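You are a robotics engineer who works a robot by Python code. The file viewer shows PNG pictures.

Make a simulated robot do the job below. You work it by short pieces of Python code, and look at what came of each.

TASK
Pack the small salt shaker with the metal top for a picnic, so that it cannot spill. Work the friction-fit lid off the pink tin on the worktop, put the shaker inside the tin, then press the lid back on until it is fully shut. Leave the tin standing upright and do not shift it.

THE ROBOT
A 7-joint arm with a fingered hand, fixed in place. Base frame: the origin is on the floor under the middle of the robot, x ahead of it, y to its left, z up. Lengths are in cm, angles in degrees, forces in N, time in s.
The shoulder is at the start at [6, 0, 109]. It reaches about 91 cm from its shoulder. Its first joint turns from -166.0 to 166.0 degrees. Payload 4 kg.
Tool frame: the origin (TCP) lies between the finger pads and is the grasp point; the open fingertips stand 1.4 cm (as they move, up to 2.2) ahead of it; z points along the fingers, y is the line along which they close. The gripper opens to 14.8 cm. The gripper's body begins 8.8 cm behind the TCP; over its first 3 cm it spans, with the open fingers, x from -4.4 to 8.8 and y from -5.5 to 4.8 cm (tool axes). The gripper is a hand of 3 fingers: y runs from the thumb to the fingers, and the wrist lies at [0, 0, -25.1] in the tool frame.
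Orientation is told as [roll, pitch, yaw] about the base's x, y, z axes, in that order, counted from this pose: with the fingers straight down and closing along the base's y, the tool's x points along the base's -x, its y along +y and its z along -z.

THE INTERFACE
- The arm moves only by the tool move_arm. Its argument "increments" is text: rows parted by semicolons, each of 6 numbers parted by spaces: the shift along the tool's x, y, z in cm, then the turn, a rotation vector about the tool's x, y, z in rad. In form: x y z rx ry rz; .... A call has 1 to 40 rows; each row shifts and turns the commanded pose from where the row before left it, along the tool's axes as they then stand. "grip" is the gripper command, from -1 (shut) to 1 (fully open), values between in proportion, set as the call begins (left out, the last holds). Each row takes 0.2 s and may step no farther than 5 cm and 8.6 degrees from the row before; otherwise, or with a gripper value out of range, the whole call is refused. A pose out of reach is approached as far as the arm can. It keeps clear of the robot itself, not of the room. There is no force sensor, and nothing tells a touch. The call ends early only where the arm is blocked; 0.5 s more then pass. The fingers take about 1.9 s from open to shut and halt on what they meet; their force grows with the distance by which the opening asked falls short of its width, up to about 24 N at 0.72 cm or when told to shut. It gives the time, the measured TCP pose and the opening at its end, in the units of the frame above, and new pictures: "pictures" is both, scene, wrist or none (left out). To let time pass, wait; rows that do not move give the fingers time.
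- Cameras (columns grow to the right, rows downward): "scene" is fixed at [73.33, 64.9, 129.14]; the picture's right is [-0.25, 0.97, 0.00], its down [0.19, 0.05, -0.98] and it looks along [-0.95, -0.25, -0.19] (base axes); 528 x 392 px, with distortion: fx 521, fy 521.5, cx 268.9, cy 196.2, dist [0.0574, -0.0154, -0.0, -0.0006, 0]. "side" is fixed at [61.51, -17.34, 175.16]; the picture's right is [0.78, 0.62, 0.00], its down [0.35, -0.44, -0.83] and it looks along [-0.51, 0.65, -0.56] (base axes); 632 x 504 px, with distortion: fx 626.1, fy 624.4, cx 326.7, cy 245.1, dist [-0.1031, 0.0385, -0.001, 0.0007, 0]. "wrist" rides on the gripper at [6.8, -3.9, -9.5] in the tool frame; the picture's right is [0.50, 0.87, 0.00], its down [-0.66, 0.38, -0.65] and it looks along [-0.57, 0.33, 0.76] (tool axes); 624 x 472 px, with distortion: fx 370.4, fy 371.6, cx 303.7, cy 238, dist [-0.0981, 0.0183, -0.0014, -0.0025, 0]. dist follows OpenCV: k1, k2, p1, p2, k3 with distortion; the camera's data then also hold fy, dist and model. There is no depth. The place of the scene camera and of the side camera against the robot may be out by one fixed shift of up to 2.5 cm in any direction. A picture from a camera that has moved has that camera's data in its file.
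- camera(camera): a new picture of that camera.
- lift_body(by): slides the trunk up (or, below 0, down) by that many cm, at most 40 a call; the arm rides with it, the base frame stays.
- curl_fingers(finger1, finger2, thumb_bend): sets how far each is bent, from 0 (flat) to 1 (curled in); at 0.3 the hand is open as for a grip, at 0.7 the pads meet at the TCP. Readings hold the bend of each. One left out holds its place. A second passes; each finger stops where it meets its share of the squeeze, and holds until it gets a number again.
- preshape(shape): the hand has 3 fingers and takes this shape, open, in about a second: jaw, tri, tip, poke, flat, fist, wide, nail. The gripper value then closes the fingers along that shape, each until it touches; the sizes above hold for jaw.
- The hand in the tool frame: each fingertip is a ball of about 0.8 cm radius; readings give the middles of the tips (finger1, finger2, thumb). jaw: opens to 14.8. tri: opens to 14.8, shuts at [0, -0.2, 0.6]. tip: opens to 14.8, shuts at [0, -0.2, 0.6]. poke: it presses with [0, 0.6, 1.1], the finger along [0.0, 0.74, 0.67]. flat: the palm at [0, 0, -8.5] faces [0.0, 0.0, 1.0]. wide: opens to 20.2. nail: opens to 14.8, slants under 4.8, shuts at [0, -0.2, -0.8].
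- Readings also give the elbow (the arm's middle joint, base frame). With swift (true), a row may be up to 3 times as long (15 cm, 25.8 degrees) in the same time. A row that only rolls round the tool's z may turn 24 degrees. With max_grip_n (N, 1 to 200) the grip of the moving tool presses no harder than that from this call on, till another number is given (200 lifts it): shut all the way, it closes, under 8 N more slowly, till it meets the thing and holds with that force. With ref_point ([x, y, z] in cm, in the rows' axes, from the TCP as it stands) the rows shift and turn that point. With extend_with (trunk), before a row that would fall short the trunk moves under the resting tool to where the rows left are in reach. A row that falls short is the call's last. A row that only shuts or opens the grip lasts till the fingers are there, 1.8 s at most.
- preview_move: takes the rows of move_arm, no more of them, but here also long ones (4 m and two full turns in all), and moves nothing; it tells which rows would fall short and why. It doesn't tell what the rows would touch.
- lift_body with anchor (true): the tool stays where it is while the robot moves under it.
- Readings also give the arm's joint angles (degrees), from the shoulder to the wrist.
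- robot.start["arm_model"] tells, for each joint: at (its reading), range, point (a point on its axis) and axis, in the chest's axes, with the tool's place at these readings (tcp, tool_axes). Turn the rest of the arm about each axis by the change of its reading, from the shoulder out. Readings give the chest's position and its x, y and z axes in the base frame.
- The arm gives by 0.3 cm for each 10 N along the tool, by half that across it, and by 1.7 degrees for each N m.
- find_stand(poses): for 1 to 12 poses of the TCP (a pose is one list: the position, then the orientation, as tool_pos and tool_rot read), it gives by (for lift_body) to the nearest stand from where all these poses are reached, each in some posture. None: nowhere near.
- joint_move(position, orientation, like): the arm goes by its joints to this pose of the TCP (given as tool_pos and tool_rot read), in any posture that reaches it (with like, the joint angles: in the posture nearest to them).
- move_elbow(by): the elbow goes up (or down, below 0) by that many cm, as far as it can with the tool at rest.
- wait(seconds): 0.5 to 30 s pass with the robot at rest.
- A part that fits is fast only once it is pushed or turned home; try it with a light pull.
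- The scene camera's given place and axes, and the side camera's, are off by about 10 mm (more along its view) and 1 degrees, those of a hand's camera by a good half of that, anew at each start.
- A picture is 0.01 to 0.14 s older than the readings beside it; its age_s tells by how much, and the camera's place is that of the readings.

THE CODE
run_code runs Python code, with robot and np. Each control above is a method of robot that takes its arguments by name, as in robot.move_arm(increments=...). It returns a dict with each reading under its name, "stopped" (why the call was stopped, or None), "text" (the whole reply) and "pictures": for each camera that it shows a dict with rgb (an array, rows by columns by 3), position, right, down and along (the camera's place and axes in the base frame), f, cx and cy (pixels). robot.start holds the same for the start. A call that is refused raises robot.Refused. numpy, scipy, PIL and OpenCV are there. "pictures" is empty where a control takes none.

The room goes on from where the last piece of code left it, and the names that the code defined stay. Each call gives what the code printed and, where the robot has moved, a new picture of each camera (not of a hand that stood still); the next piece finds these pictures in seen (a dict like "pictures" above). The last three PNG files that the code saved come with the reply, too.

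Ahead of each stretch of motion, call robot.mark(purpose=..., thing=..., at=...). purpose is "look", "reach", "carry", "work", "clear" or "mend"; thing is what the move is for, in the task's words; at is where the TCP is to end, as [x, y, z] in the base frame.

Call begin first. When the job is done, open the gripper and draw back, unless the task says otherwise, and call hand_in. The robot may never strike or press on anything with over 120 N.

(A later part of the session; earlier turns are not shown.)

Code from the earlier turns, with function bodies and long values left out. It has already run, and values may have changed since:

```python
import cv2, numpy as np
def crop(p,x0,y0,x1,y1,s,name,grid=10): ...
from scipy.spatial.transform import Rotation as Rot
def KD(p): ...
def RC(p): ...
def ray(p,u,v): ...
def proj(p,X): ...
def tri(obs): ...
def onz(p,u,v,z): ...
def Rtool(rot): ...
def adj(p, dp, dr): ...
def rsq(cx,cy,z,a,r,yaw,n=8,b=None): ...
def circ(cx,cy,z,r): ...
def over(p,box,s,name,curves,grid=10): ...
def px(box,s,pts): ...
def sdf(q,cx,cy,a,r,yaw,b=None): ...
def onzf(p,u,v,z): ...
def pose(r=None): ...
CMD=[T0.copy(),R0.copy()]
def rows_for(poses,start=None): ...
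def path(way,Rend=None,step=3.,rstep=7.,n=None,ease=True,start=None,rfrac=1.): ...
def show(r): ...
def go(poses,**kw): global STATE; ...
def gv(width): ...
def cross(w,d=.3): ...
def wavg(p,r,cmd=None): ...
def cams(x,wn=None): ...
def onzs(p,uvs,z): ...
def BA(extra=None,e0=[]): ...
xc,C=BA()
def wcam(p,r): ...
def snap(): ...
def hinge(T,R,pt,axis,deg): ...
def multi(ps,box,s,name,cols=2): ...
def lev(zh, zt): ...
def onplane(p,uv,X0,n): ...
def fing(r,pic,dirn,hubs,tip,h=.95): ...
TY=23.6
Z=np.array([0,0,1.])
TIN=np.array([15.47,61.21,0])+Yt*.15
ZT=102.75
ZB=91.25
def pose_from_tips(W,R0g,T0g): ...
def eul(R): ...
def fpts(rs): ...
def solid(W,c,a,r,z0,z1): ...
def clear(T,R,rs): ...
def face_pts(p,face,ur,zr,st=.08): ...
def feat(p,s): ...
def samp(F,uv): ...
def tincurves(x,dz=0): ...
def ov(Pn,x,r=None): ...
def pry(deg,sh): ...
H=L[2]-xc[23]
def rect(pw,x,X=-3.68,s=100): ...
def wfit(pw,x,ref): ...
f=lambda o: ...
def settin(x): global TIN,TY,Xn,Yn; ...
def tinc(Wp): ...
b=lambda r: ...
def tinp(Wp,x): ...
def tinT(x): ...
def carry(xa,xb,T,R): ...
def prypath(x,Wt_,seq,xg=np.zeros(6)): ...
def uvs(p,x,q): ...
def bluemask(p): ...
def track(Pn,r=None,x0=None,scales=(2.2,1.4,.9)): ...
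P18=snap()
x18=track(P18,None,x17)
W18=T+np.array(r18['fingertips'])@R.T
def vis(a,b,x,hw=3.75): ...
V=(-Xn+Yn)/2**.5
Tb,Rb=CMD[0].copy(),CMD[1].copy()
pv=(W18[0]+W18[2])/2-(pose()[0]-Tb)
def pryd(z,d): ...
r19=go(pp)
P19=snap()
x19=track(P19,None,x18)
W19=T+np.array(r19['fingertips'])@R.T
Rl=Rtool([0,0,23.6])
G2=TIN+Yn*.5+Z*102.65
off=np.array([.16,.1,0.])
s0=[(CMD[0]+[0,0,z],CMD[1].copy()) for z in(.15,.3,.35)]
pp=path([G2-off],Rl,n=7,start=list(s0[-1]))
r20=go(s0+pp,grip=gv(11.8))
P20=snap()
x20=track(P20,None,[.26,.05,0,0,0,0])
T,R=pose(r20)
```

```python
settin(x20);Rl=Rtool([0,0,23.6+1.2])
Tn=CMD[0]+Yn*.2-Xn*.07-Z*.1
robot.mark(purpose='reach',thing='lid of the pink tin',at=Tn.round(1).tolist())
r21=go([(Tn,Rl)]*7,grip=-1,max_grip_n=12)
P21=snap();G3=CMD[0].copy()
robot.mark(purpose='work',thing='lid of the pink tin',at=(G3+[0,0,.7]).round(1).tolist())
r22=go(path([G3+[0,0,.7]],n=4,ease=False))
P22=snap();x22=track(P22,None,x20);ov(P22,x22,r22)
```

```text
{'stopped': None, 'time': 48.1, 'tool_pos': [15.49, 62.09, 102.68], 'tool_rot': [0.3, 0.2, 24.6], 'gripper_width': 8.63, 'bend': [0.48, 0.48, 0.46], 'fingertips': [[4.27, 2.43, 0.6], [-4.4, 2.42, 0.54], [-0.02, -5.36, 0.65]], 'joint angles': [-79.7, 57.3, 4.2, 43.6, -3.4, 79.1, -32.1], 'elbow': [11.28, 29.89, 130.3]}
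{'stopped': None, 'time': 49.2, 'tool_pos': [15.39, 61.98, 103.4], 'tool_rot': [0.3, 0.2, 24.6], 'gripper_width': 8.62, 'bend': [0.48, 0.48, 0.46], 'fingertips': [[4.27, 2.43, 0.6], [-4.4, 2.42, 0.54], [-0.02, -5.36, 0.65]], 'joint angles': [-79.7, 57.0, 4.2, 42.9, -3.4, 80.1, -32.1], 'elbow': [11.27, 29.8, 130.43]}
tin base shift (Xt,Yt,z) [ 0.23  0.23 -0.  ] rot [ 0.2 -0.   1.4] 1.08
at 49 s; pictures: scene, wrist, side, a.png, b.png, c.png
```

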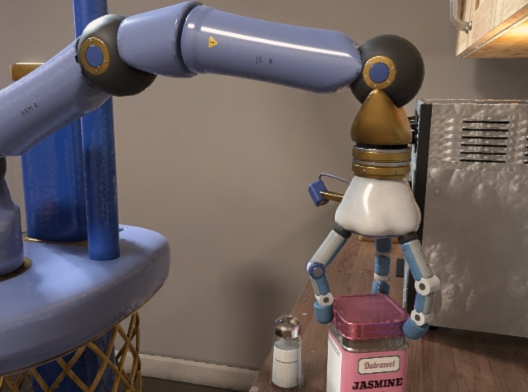

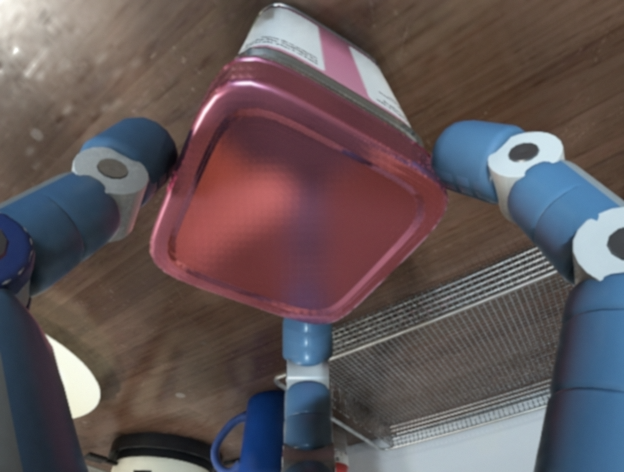

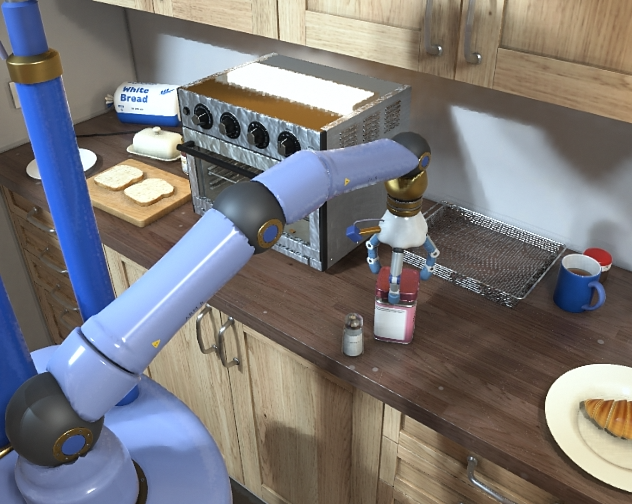

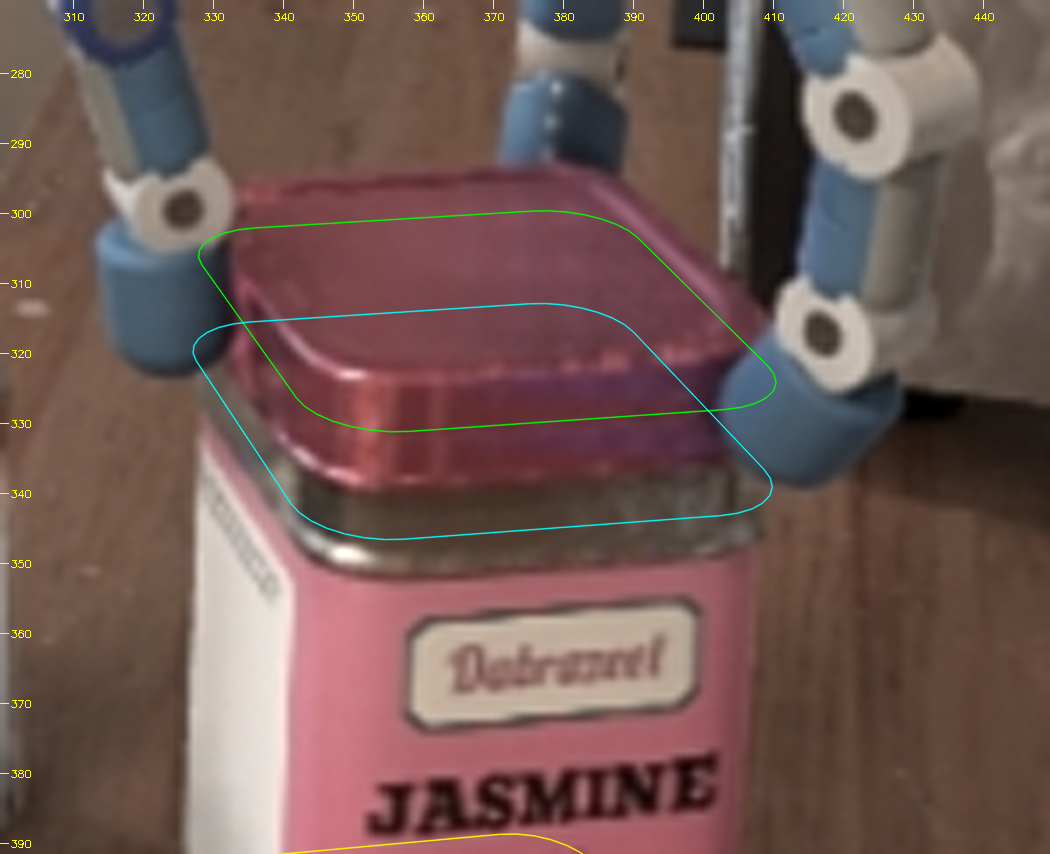

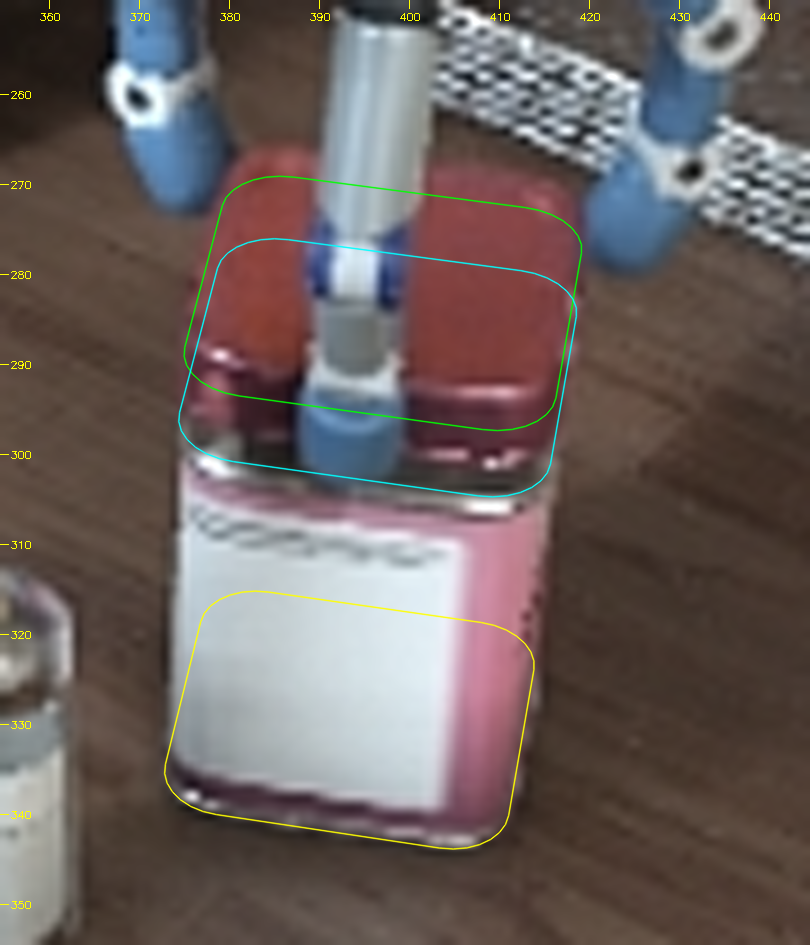

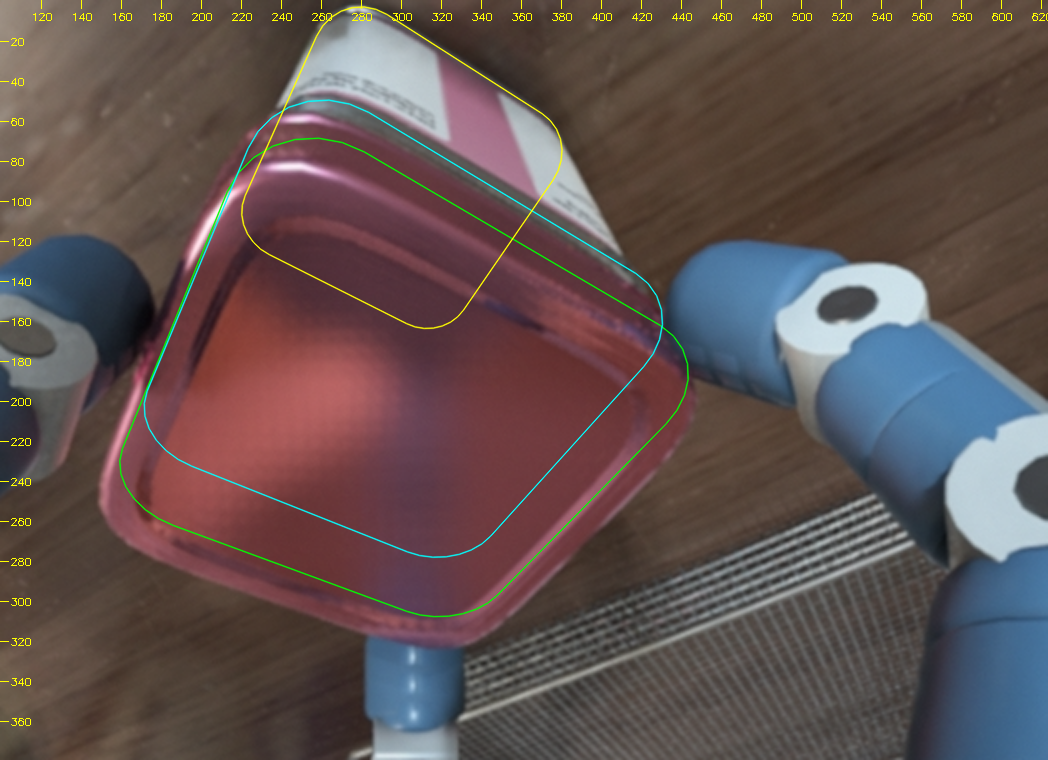

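```python
settin(x22);SPOT=np.array([30.,57.5,G3[2]-9.87])
up=path([G3+[0,0,2.2]],n=3,ease=False)
pp=up+path([G3+[0,0,4.5],np.array([SPOT[0],SPOT[1],G3[2]+4.]),SPOT+[0,0,.8]],step=3.,start=list(up[-1]))+[(SPOT+[0,0,.3],CMD[1].copy()),(SPOT,CMD[1].copy())]
for T,R in pp:
    lid=rsq(*(T-Yn*.8)[:2],T[2]-1.5,3.75,.05,TY)
    print(T.round(1),clear(T,R,[5.]*3).min().round(1),solid(lid,TIN,3.65,.1,ZB,ZT-.1).min().round(1))
print(clear(SPOT,CMD[1],[6.7]*3).min())
print(robot.preview_move(increments=rows_for(pp))['text'])
```

```text
[ 15.2  61.9 103.8] -0.2 -0.2
[ 15.2  61.9 104.3] 0.2 0.1
[ 15.2  61.9 104.8] 0.7 0.6
[ 15.2  61.9 105.7] 1.6 1.6
[ 15.8  61.7 107. ] 2.8 2.8
[ 17.8  61.1 107. ] 2.8 2.8
[ 20.1  60.4 106.9] 2.8 2.7
[ 22.7  59.7 106.8] 2.7 2.6
[ 25.4  58.8 106.6] 2.5 2.4
[ 28.   58.1 105.4] 3.0 3.2
[ 29.5  57.6 103.1] 3.6 4.6
[ 30.   57.5 100.5] 3.6 5.1
[30.  57.5 98.1] 3.3 5.1
[30.  57.5 96. ] 3.3 5.1
[30.  57.5 94.5] 3.4 5.1
[30.  57.5 93.5] 3.4 5.1
[30.  57.5 93. ] 3.4 5.1
[30.  57.5 92.7] 3.4 5.1
2.75
every row is in reach
fingertips at the last pose, as now bent (base frame): [[25.4, 58.0, 92.2], [33.2, 61.6, 92.2], [32.5, 52.8, 92.1]]
at 49 s; pictures: scene, wrist, side
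```

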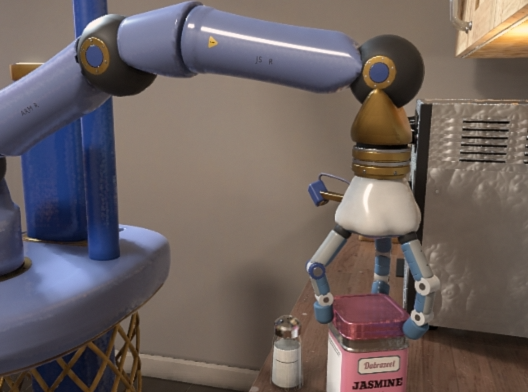

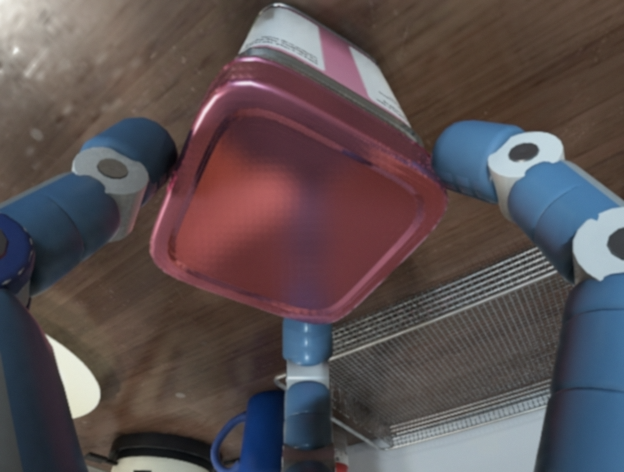

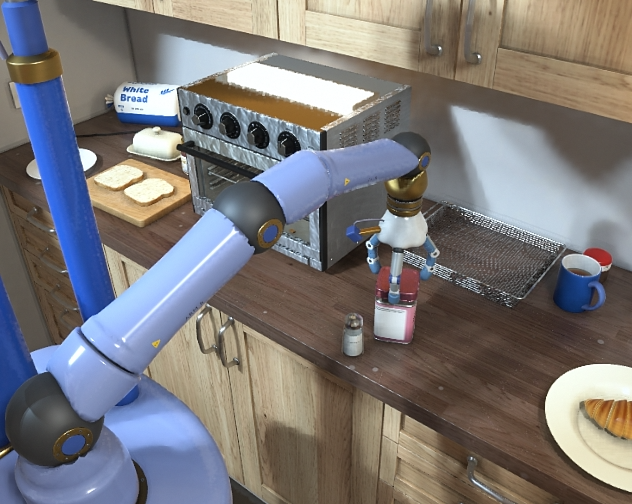

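```python
robot.mark(purpose='work',thing='lid of the pink tin',at=pp[3][0].round(1).tolist())
r23=go(pp[:4]);P23=snap();x23=track(P23,None,x22)
if abs(x23[2])<.15 and np.abs(x23[:2]-x22[:2]).max()<.3:
    robot.mark(purpose='carry',thing='lid of the pink tin',at=SPOT.round(1).tolist())
    r24=go(pp[4:]);P24=snap()
    crop(P24['side'],330,250,520,420,6,'b.png')
crop(P23['scene'],300,250,450,392,7,'a.png')
```

```text
{'stopped': None, 'time': 50.3, 'tool_pos': [15.52, 61.8, 106.01], 'tool_rot': [0.3, 0.2, 24.6], 'gripper_width': 8.62, 'bend': [0.48, 0.48, 0.46], 'fingertips': [[4.19, 2.41, 0.6], [-4.4, 2.42, 0.54], [-0.02, -5.36, 0.65]], 'joint angles': [-79.7, 56.4, 4.4, 39.7, -3.5, 83.8, -32.2], 'elbow': [11.04, 29.77, 130.9]}
tin base shift (Xt,Yt,z) [0.23 0.22 0.  ] rot [ 0.2 -0.   1.5] 1.23
{'stopped': None, 'time': 53.4, 'tool_pos': [30.38, 57.54, 92.76], 'tool_rot': [0.1, -0.2, 24.7], 'gripper_width': 8.61, 'bend': [0.48, 0.48, 0.46], 'fingertips': [[4.19, 2.41, 0.6], [-4.4, 2.42, 0.54], [-0.02, -5.36, 0.65]], 'joint angles': [-65.1, 61.8, 4.8, 52.6, -4.7, 65.5, -45.4], 'elbow': [18.9, 28.82, 127.95]}
at 53 s; pictures: scene, wrist, side, b.png, a.png
```

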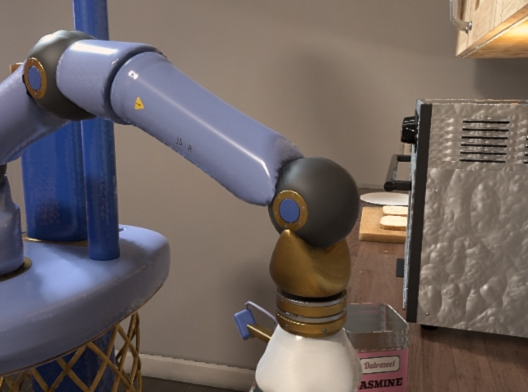

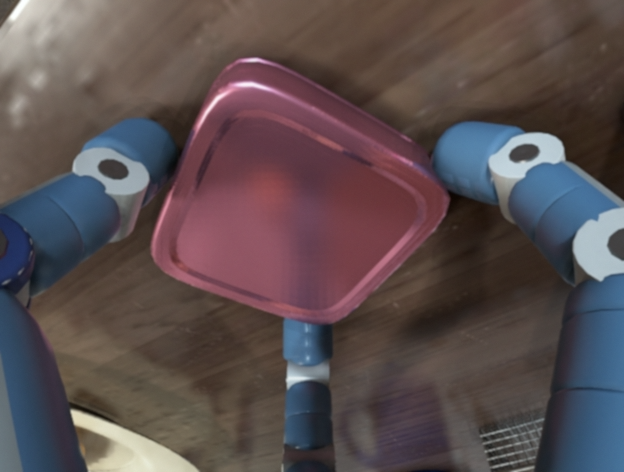

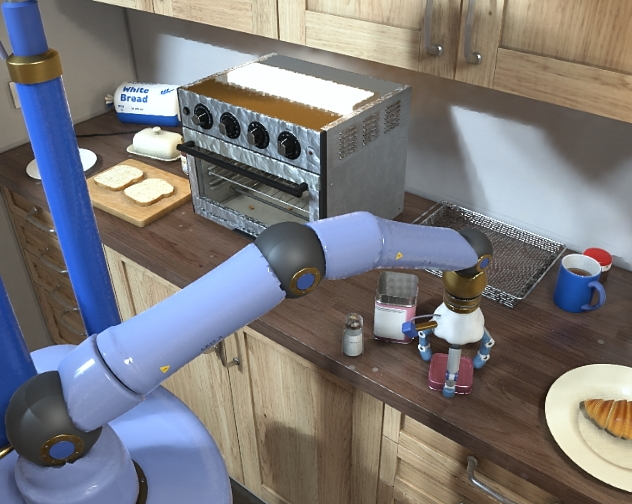

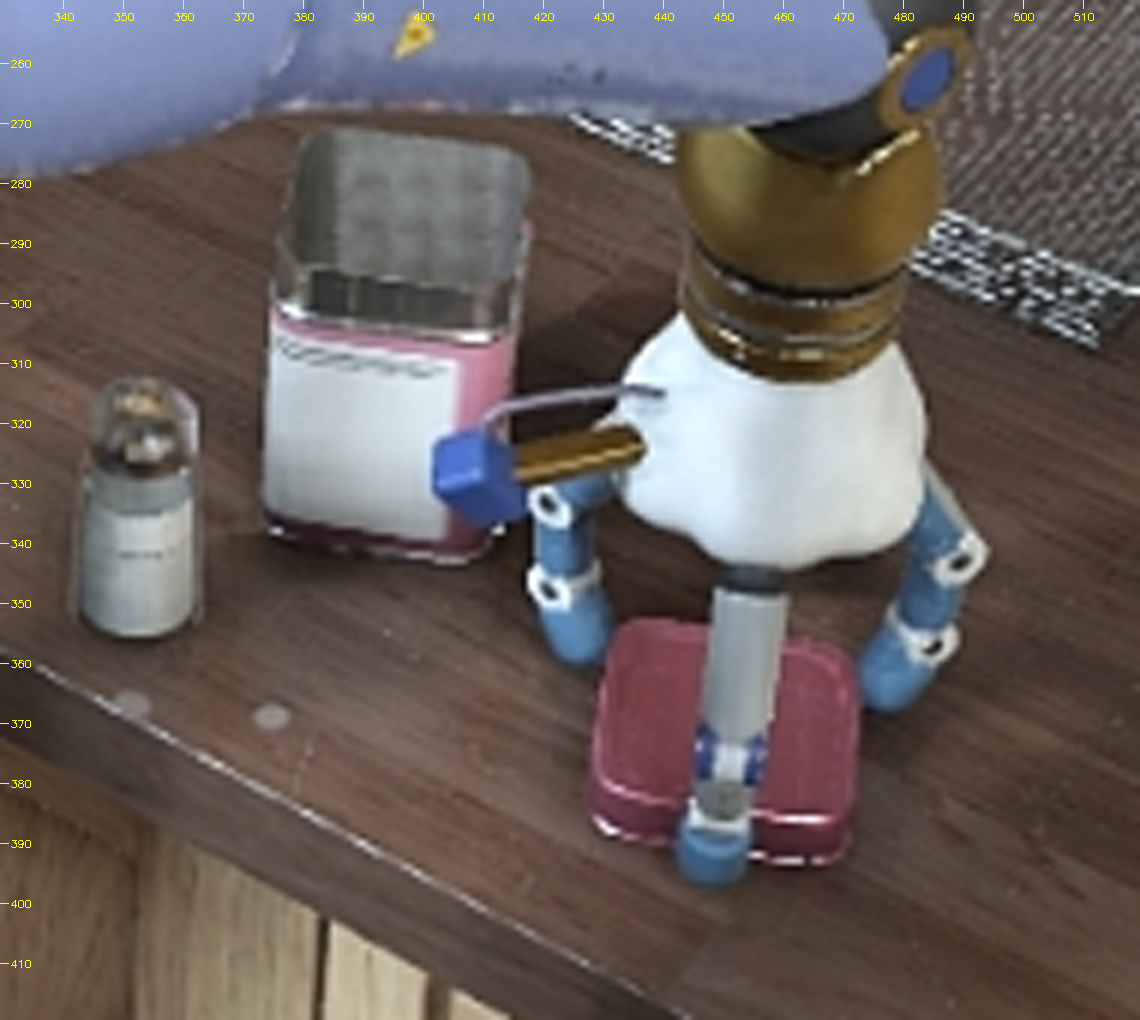

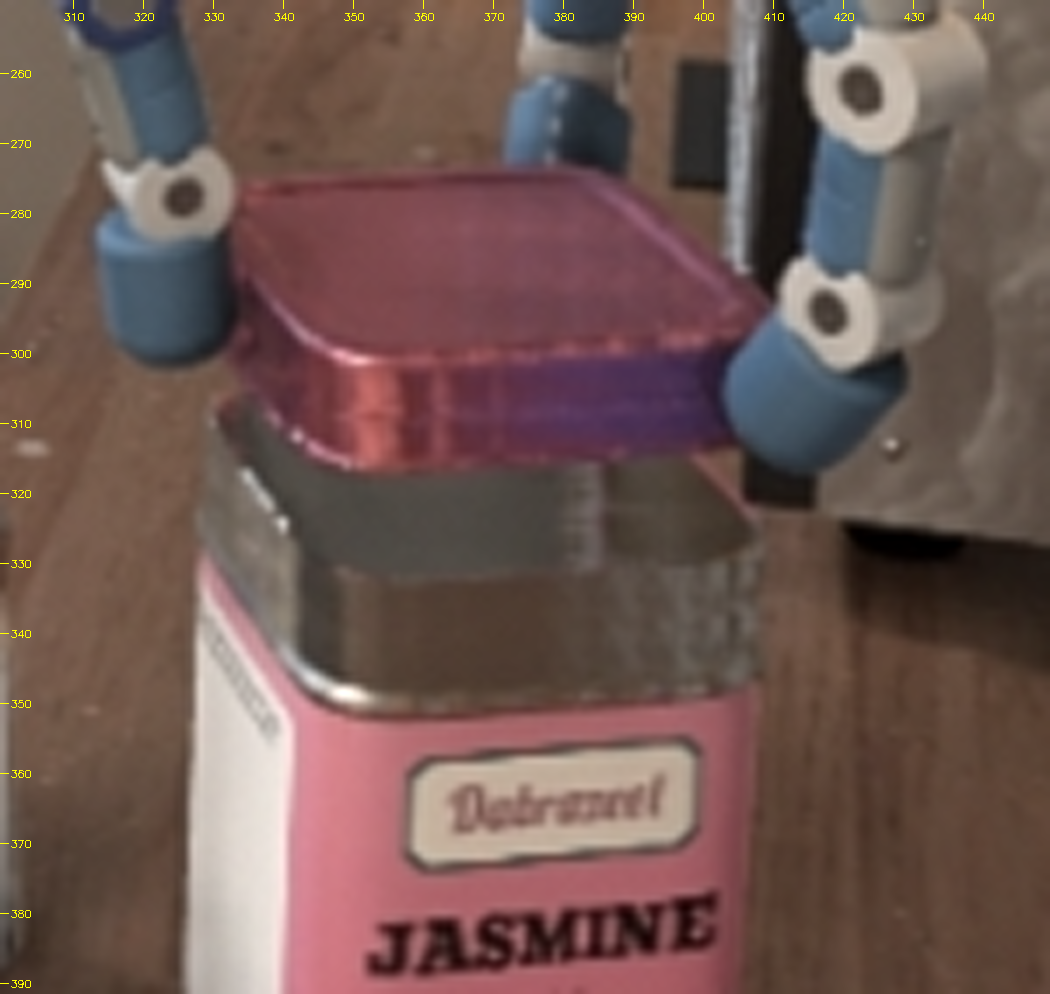

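```python
# shaker silhouette points -> axis and profile
def az(p,uv,c):
    o,d=ray(p,*uv);t=((c[:2]-o[:2])@d[:2])/(d[:2]@d[:2]);X=o+d*t;n=np.array([-d[1],d[0]]);n/=np.linalg.norm(n);return round(float((X[:2]-c[:2])@n),2),round(float(X[2]),2)
SH=np.array([12.6,51.85,0])
cur=[circ(SH[0],SH[1],z,r) for z,r in((91.45,2.0),(98.15,1.65),(99.2,1.65),(99.95,.7))]
over(C['sc0'],(262,305,312,392),12,'a.png',cur)
sd24=dict(C['sd0'],rgb=P24['side']['rgb'])
T,R=tinT(x23)
rim=[T+rsq(0,0,H-.2,a,1.15,0)@R.T for a in(3.55,)]
over(sd24,(335,262,425,362),11,'b.png',cur+rim)
over(dict(C['sc0'],rgb=P23['scene']['rgb']),(320,295,420,360),10,'c.png',rim)
```

```text
at 53 s; pictures: a.png, b.png, c.png
```

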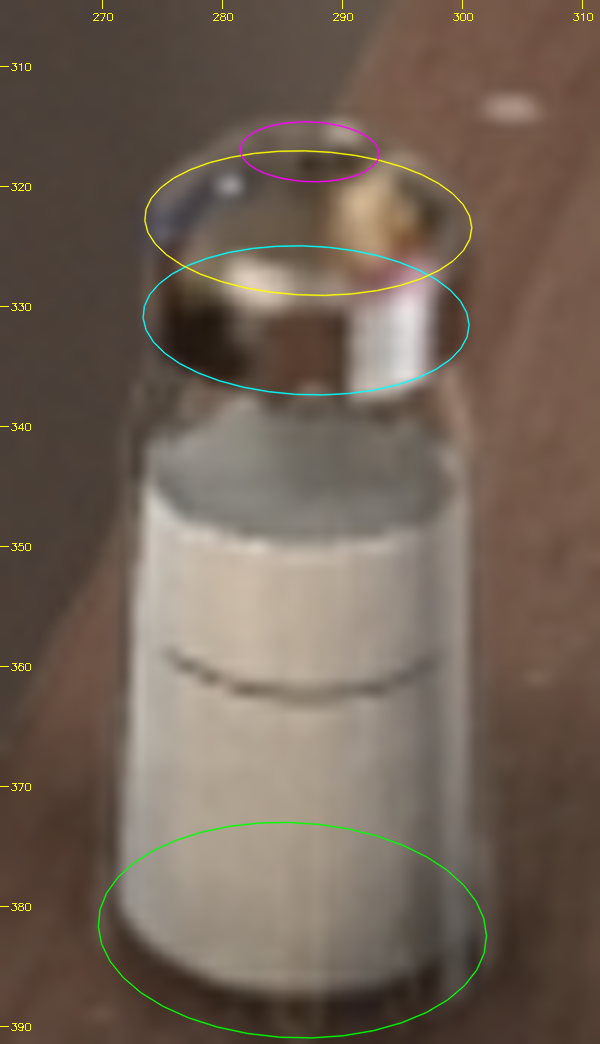

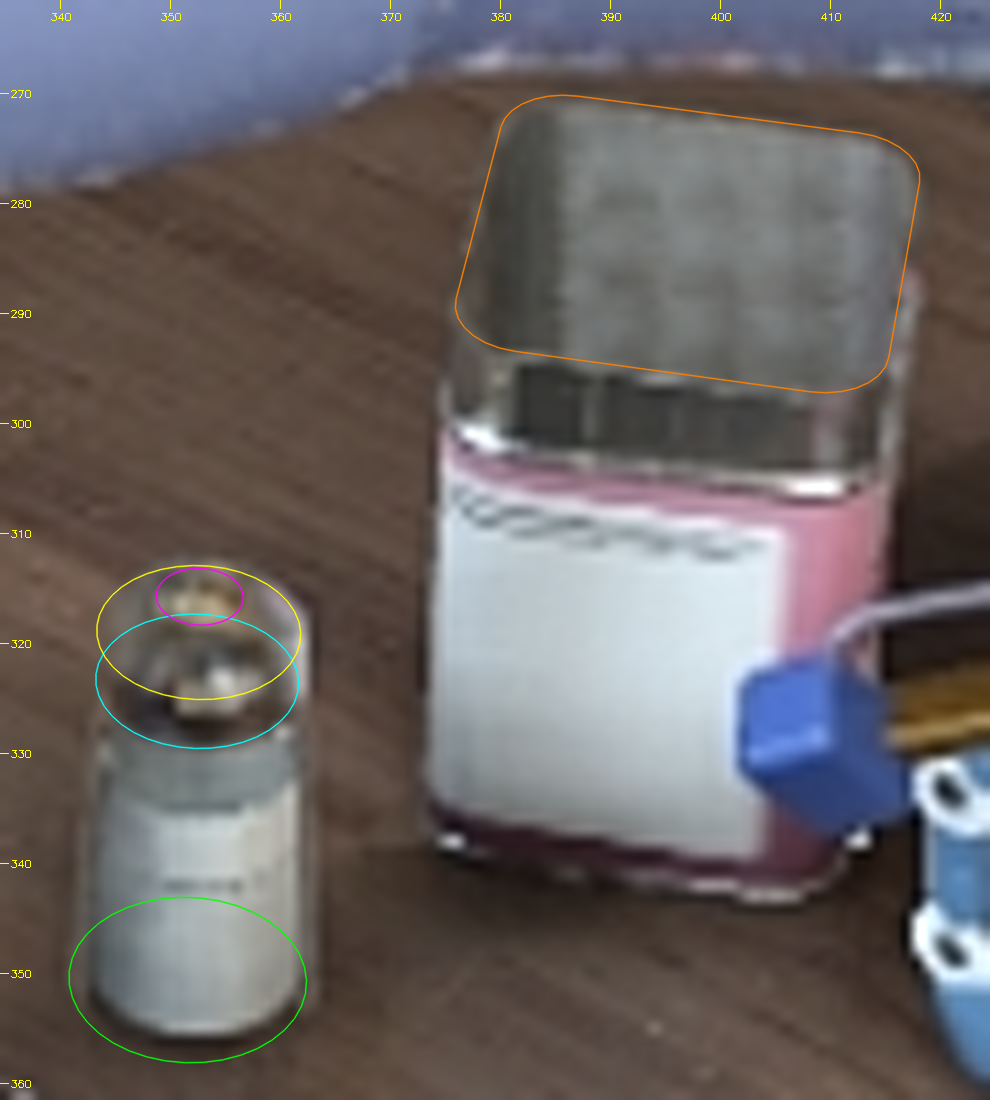

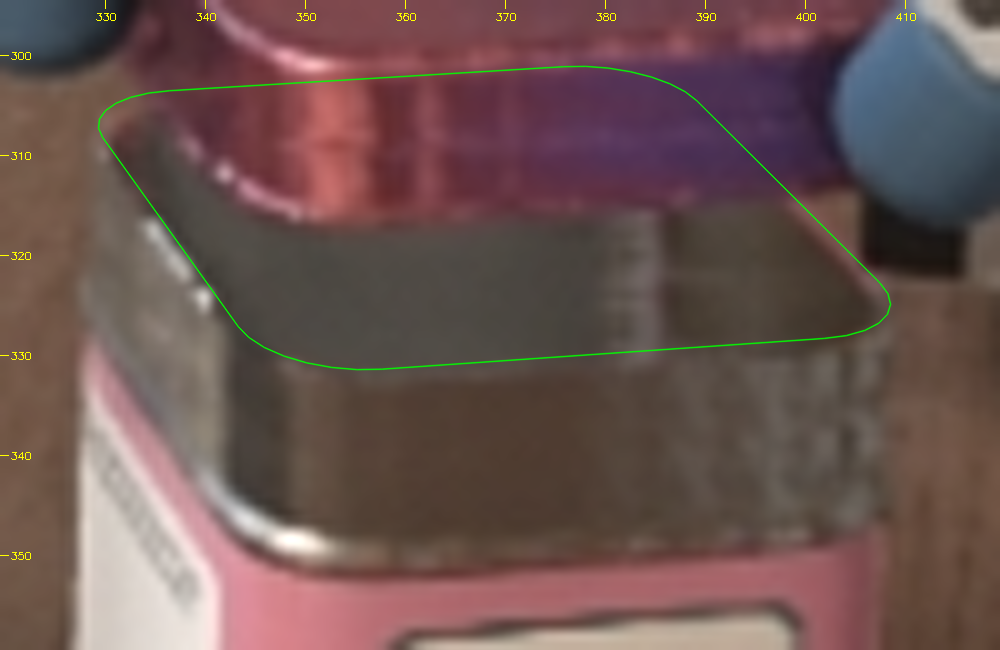

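```python
LIDPOSE=(CMD[0].copy(),CMD[1].copy());rL=r24
SH=np.array([12.68,51.88,0]);Rs=Rtool([0,0,11.5]);off=np.array([.25,0,.05])
HS=SH+Rs[:,0]*1.65+Z*105
robot.mark(purpose='clear',thing='lid of the pink tin',at=(CMD[0]+[0,0,3]).round(1).tolist())
r25=go([(CMD[0].copy(),CMD[1].copy())]*3+path([CMD[0]+[0,0,2.5]],n=2,ease=False),grip=gv(11.6))
P25=snap()
pp=path([np.array([29,56.5,104.5]),np.array([20,52.5,105.8]),HS-off],Rs,step=3.5)
for T,R in pp: print(T.round(1),clear(T+off,R,[6.7]*3).min(0))
print(robot.preview_move(increments=rows_for(pp))['text'])
```

```text
{'stopped': None, 'time': 56.0, 'tool_pos': [30.45, 57.56, 95.25], 'tool_rot': [0.2, -0.3, 24.7], 'gripper_width': 11.62, 'bend': [0.39, 0.39, 0.39], 'fingertips': [[5.66, 3.27, 0.58], [-5.67, 3.24, 0.62], [0.02, -6.57, 0.61]], 'joint angles': [-65.0, 59.8, 5.0, 51.9, -4.7, 68.0, -45.4], 'elbow': [18.77, 28.29, 128.92]}
[29.9 57.4 96.4] [3.04 2.89 9.38]
[29.7 57.2 98.3] [2.72 2.77 9.16]
[ 29.3  56.9 100.8] [2.45 2.74 9.04]
[ 28.1  56.2 103.4] [2.12 2.75 8.25]
[ 25.6  55.  104.9] [2.25 3.5  6.58]
[ 22.5  53.7 105.4] [2.31 3.71 4.87]
[ 19.4  52.7 105.5] [2.78 4.12 4.3 ]
[ 16.5  52.2 105.5] [2.99 4.24 4.32]
[ 13.9  51.9 105.2] [2.23 3.6  4.98]
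[ 12.   51.7 105.1] [1.72 3.17 5.44]
[ 10.8  51.6 105. ] [1.42 2.92 4.78]
every row is in reach
fingertips at the last pose, as now bent (base frame): [[4.8, 53.7, 104.4], [16.0, 56.0, 104.4], [12.3, 45.2, 104.4]]
at 56 s; pictures: scene, wrist, side
```

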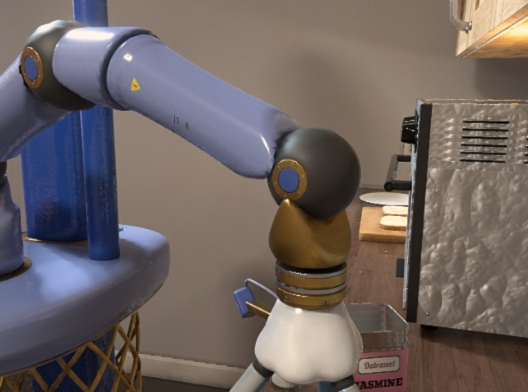

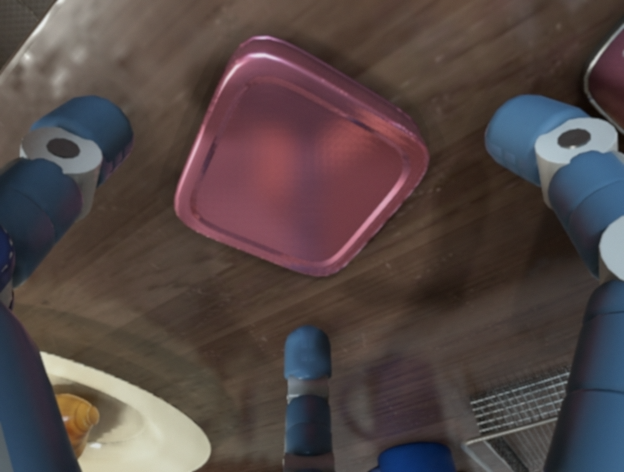

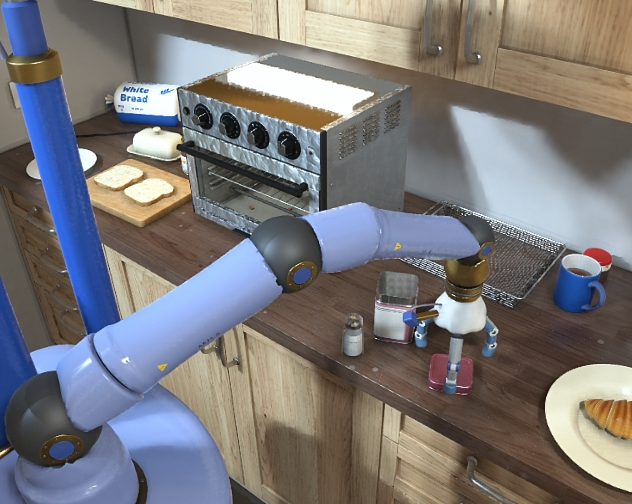

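```python
HS[2]=105.6
pp=path([np.array([29,56.5,104.8]),np.array([20,52.5,106.2]),HS-off],Rs,step=3.5)
robot.mark(purpose='reach',thing='salt shaker',at=HS.round(1).tolist())
r=go(pp,max_grip_n=7)
r26=robot.curl_fingers(finger2=0.,thumb_bend=.6);STATE=r26;show(r26)
P26=snap();crop(P26['scene'],220,180,420,392,5,'a.png')
```

```text
{'stopped': None, 'time': 58.6, 'tool_pos': [11.1, 51.6, 105.7], 'tool_rot': [0.1, -0.3, 11.6], 'gripper_width': 11.62, 'bend': [0.39, 0.39, 0.39], 'fingertips': [[5.66, 3.27, 0.58], [-5.67, 3.24, 0.62], [0.02, -6.57, 0.61]], 'joint angles': [-81.6, 32.5, 4.1, 83.4, -2.7, 64.1, -15.3], 'elbow': [8.46, 20.92, 141.45]}
{'stopped': None, 'time': 59.9, 'tool_pos': [11.14, 51.63, 105.66], 'tool_rot': [0.0, -0.2, 11.6], 'gripper_width': 7.72, 'bend': [0.39, 0.29, 0.42], 'fingertips': [[5.66, 3.27, 0.58], [-7.26, 4.16, 0.17], [-0.08, -3.89, 0.79]], 'joint angles': [-81.5, 32.6, 4.2, 83.3, -2.6, 64.1, -15.4], 'elbow': [9.18, 20.96, 141.6]}
at 60 s; pictures: scene, wrist, side, a.png
```

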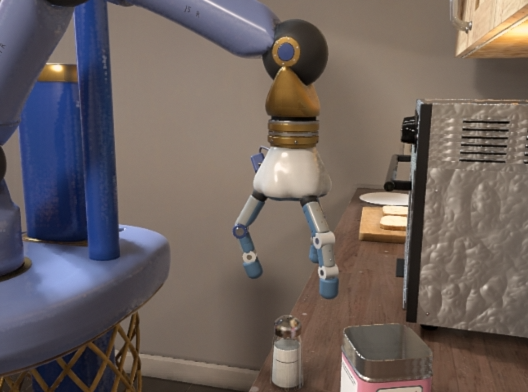

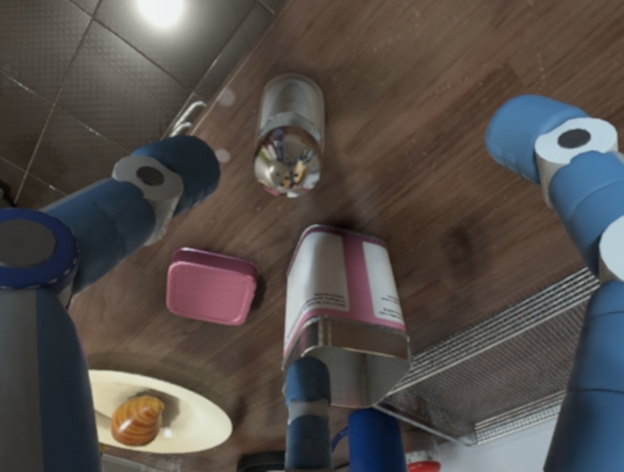

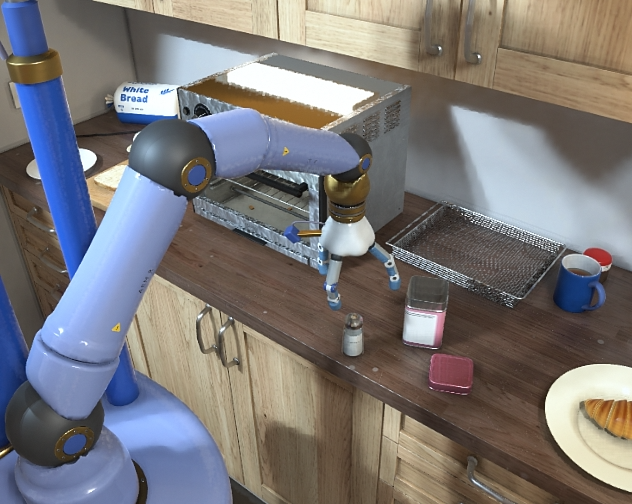

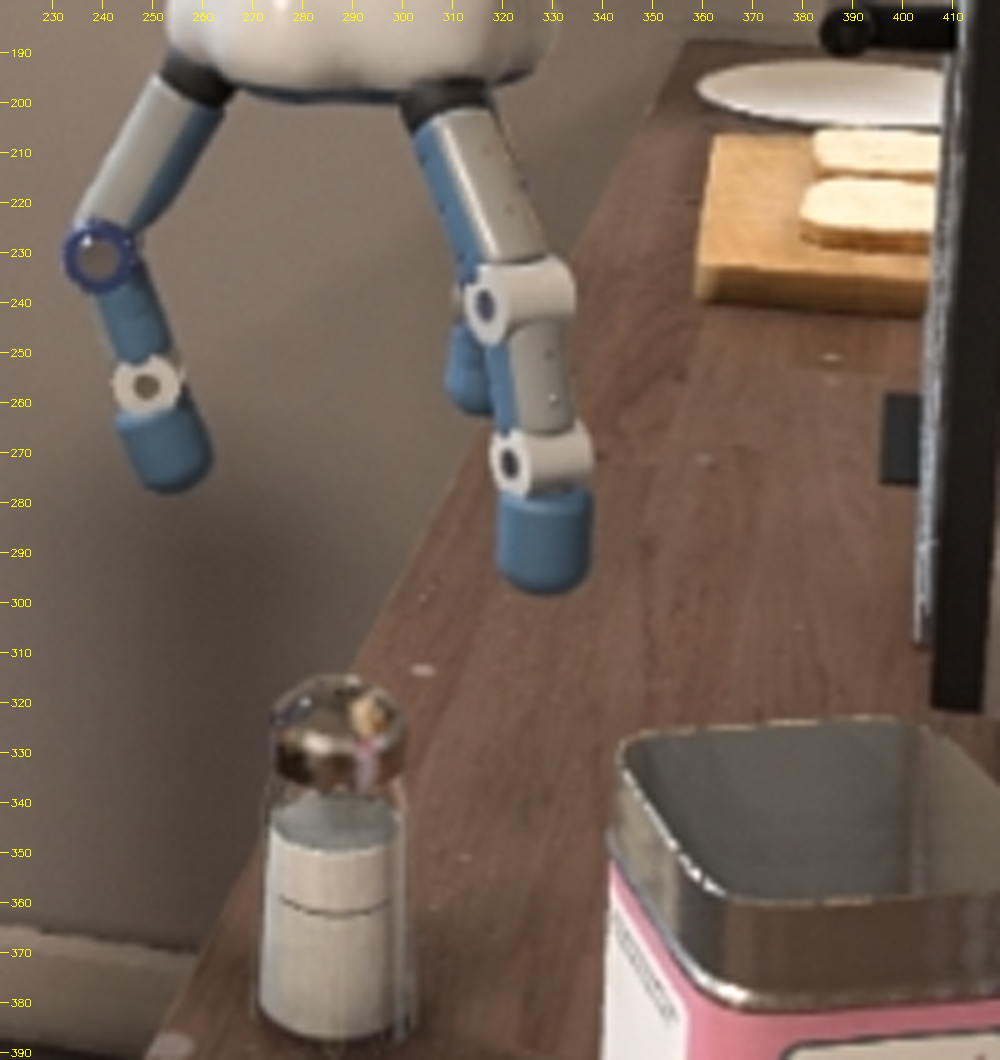

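```python
print(r26['text'])
rw=robot.wait(seconds=.5);STATE=rw;print(rw['text'])
P27=snap()
multi([P25['side'],P26['side'],P27['side']],(300,220,490,410),4,'b.png')
crop(P27['wrist'],150,40,450,450,3,'c.png',grid=20)
crop(P27['scene'],220,180,460,392,4.5,'a.png')
```

```text
time: 59.9
tool_pos: [11.14, 51.63, 105.66]
tool_rot: [0.0, -0.2, 11.6]
gripper_width: 7.72
shape: fingers
bend: [0.39, 0.29, 0.42]
fingertips: [[5.66, 3.27, 0.58], [-7.26, 4.16, 0.17], [-0.08, -3.89, 0.79]]
joint angles: [-81.5, 32.6, 4.2, 83.3, -2.6, 64.1, -15.4]
elbow: [9.18, 20.96, 141.6]
trunk travel left (down, up): [-58.7, 0.3]
chest position: [0.04, -0.11, 115.17]
chest axes: [[1.0, 0.0, 0.0], [0.0, 1.0, -0.0002], [0.0, 0.0002, 1.0]]
time: 60.4
tool_pos: [11.13, 51.62, 105.66]
tool_rot: [0.0, -0.2, 11.6]
gripper_width: 6.78
shape: fingers
bend: [0.39, 0.21, 0.59]
fingertips: [[5.66, 3.27, 0.58], [-8.03, 4.57, -0.31], [0.03, -2.75, 0.52]]
joint angles: [-81.5, 32.6, 4.2, 83.3, -2.6, 64.1, -15.4]
elbow: [9.18, 20.96, 141.6]
trunk travel left (down, up): [-58.7, 0.3]
chest position: [0.04, -0.12, 115.17]
chest axes: [[1.0, 0.0, 0.0], [0.0, 1.0, -0.0002], [0.0, 0.0002, 1.0]]
at 60 s; pictures: scene, wrist, side, b.png, c.png, a.png
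```

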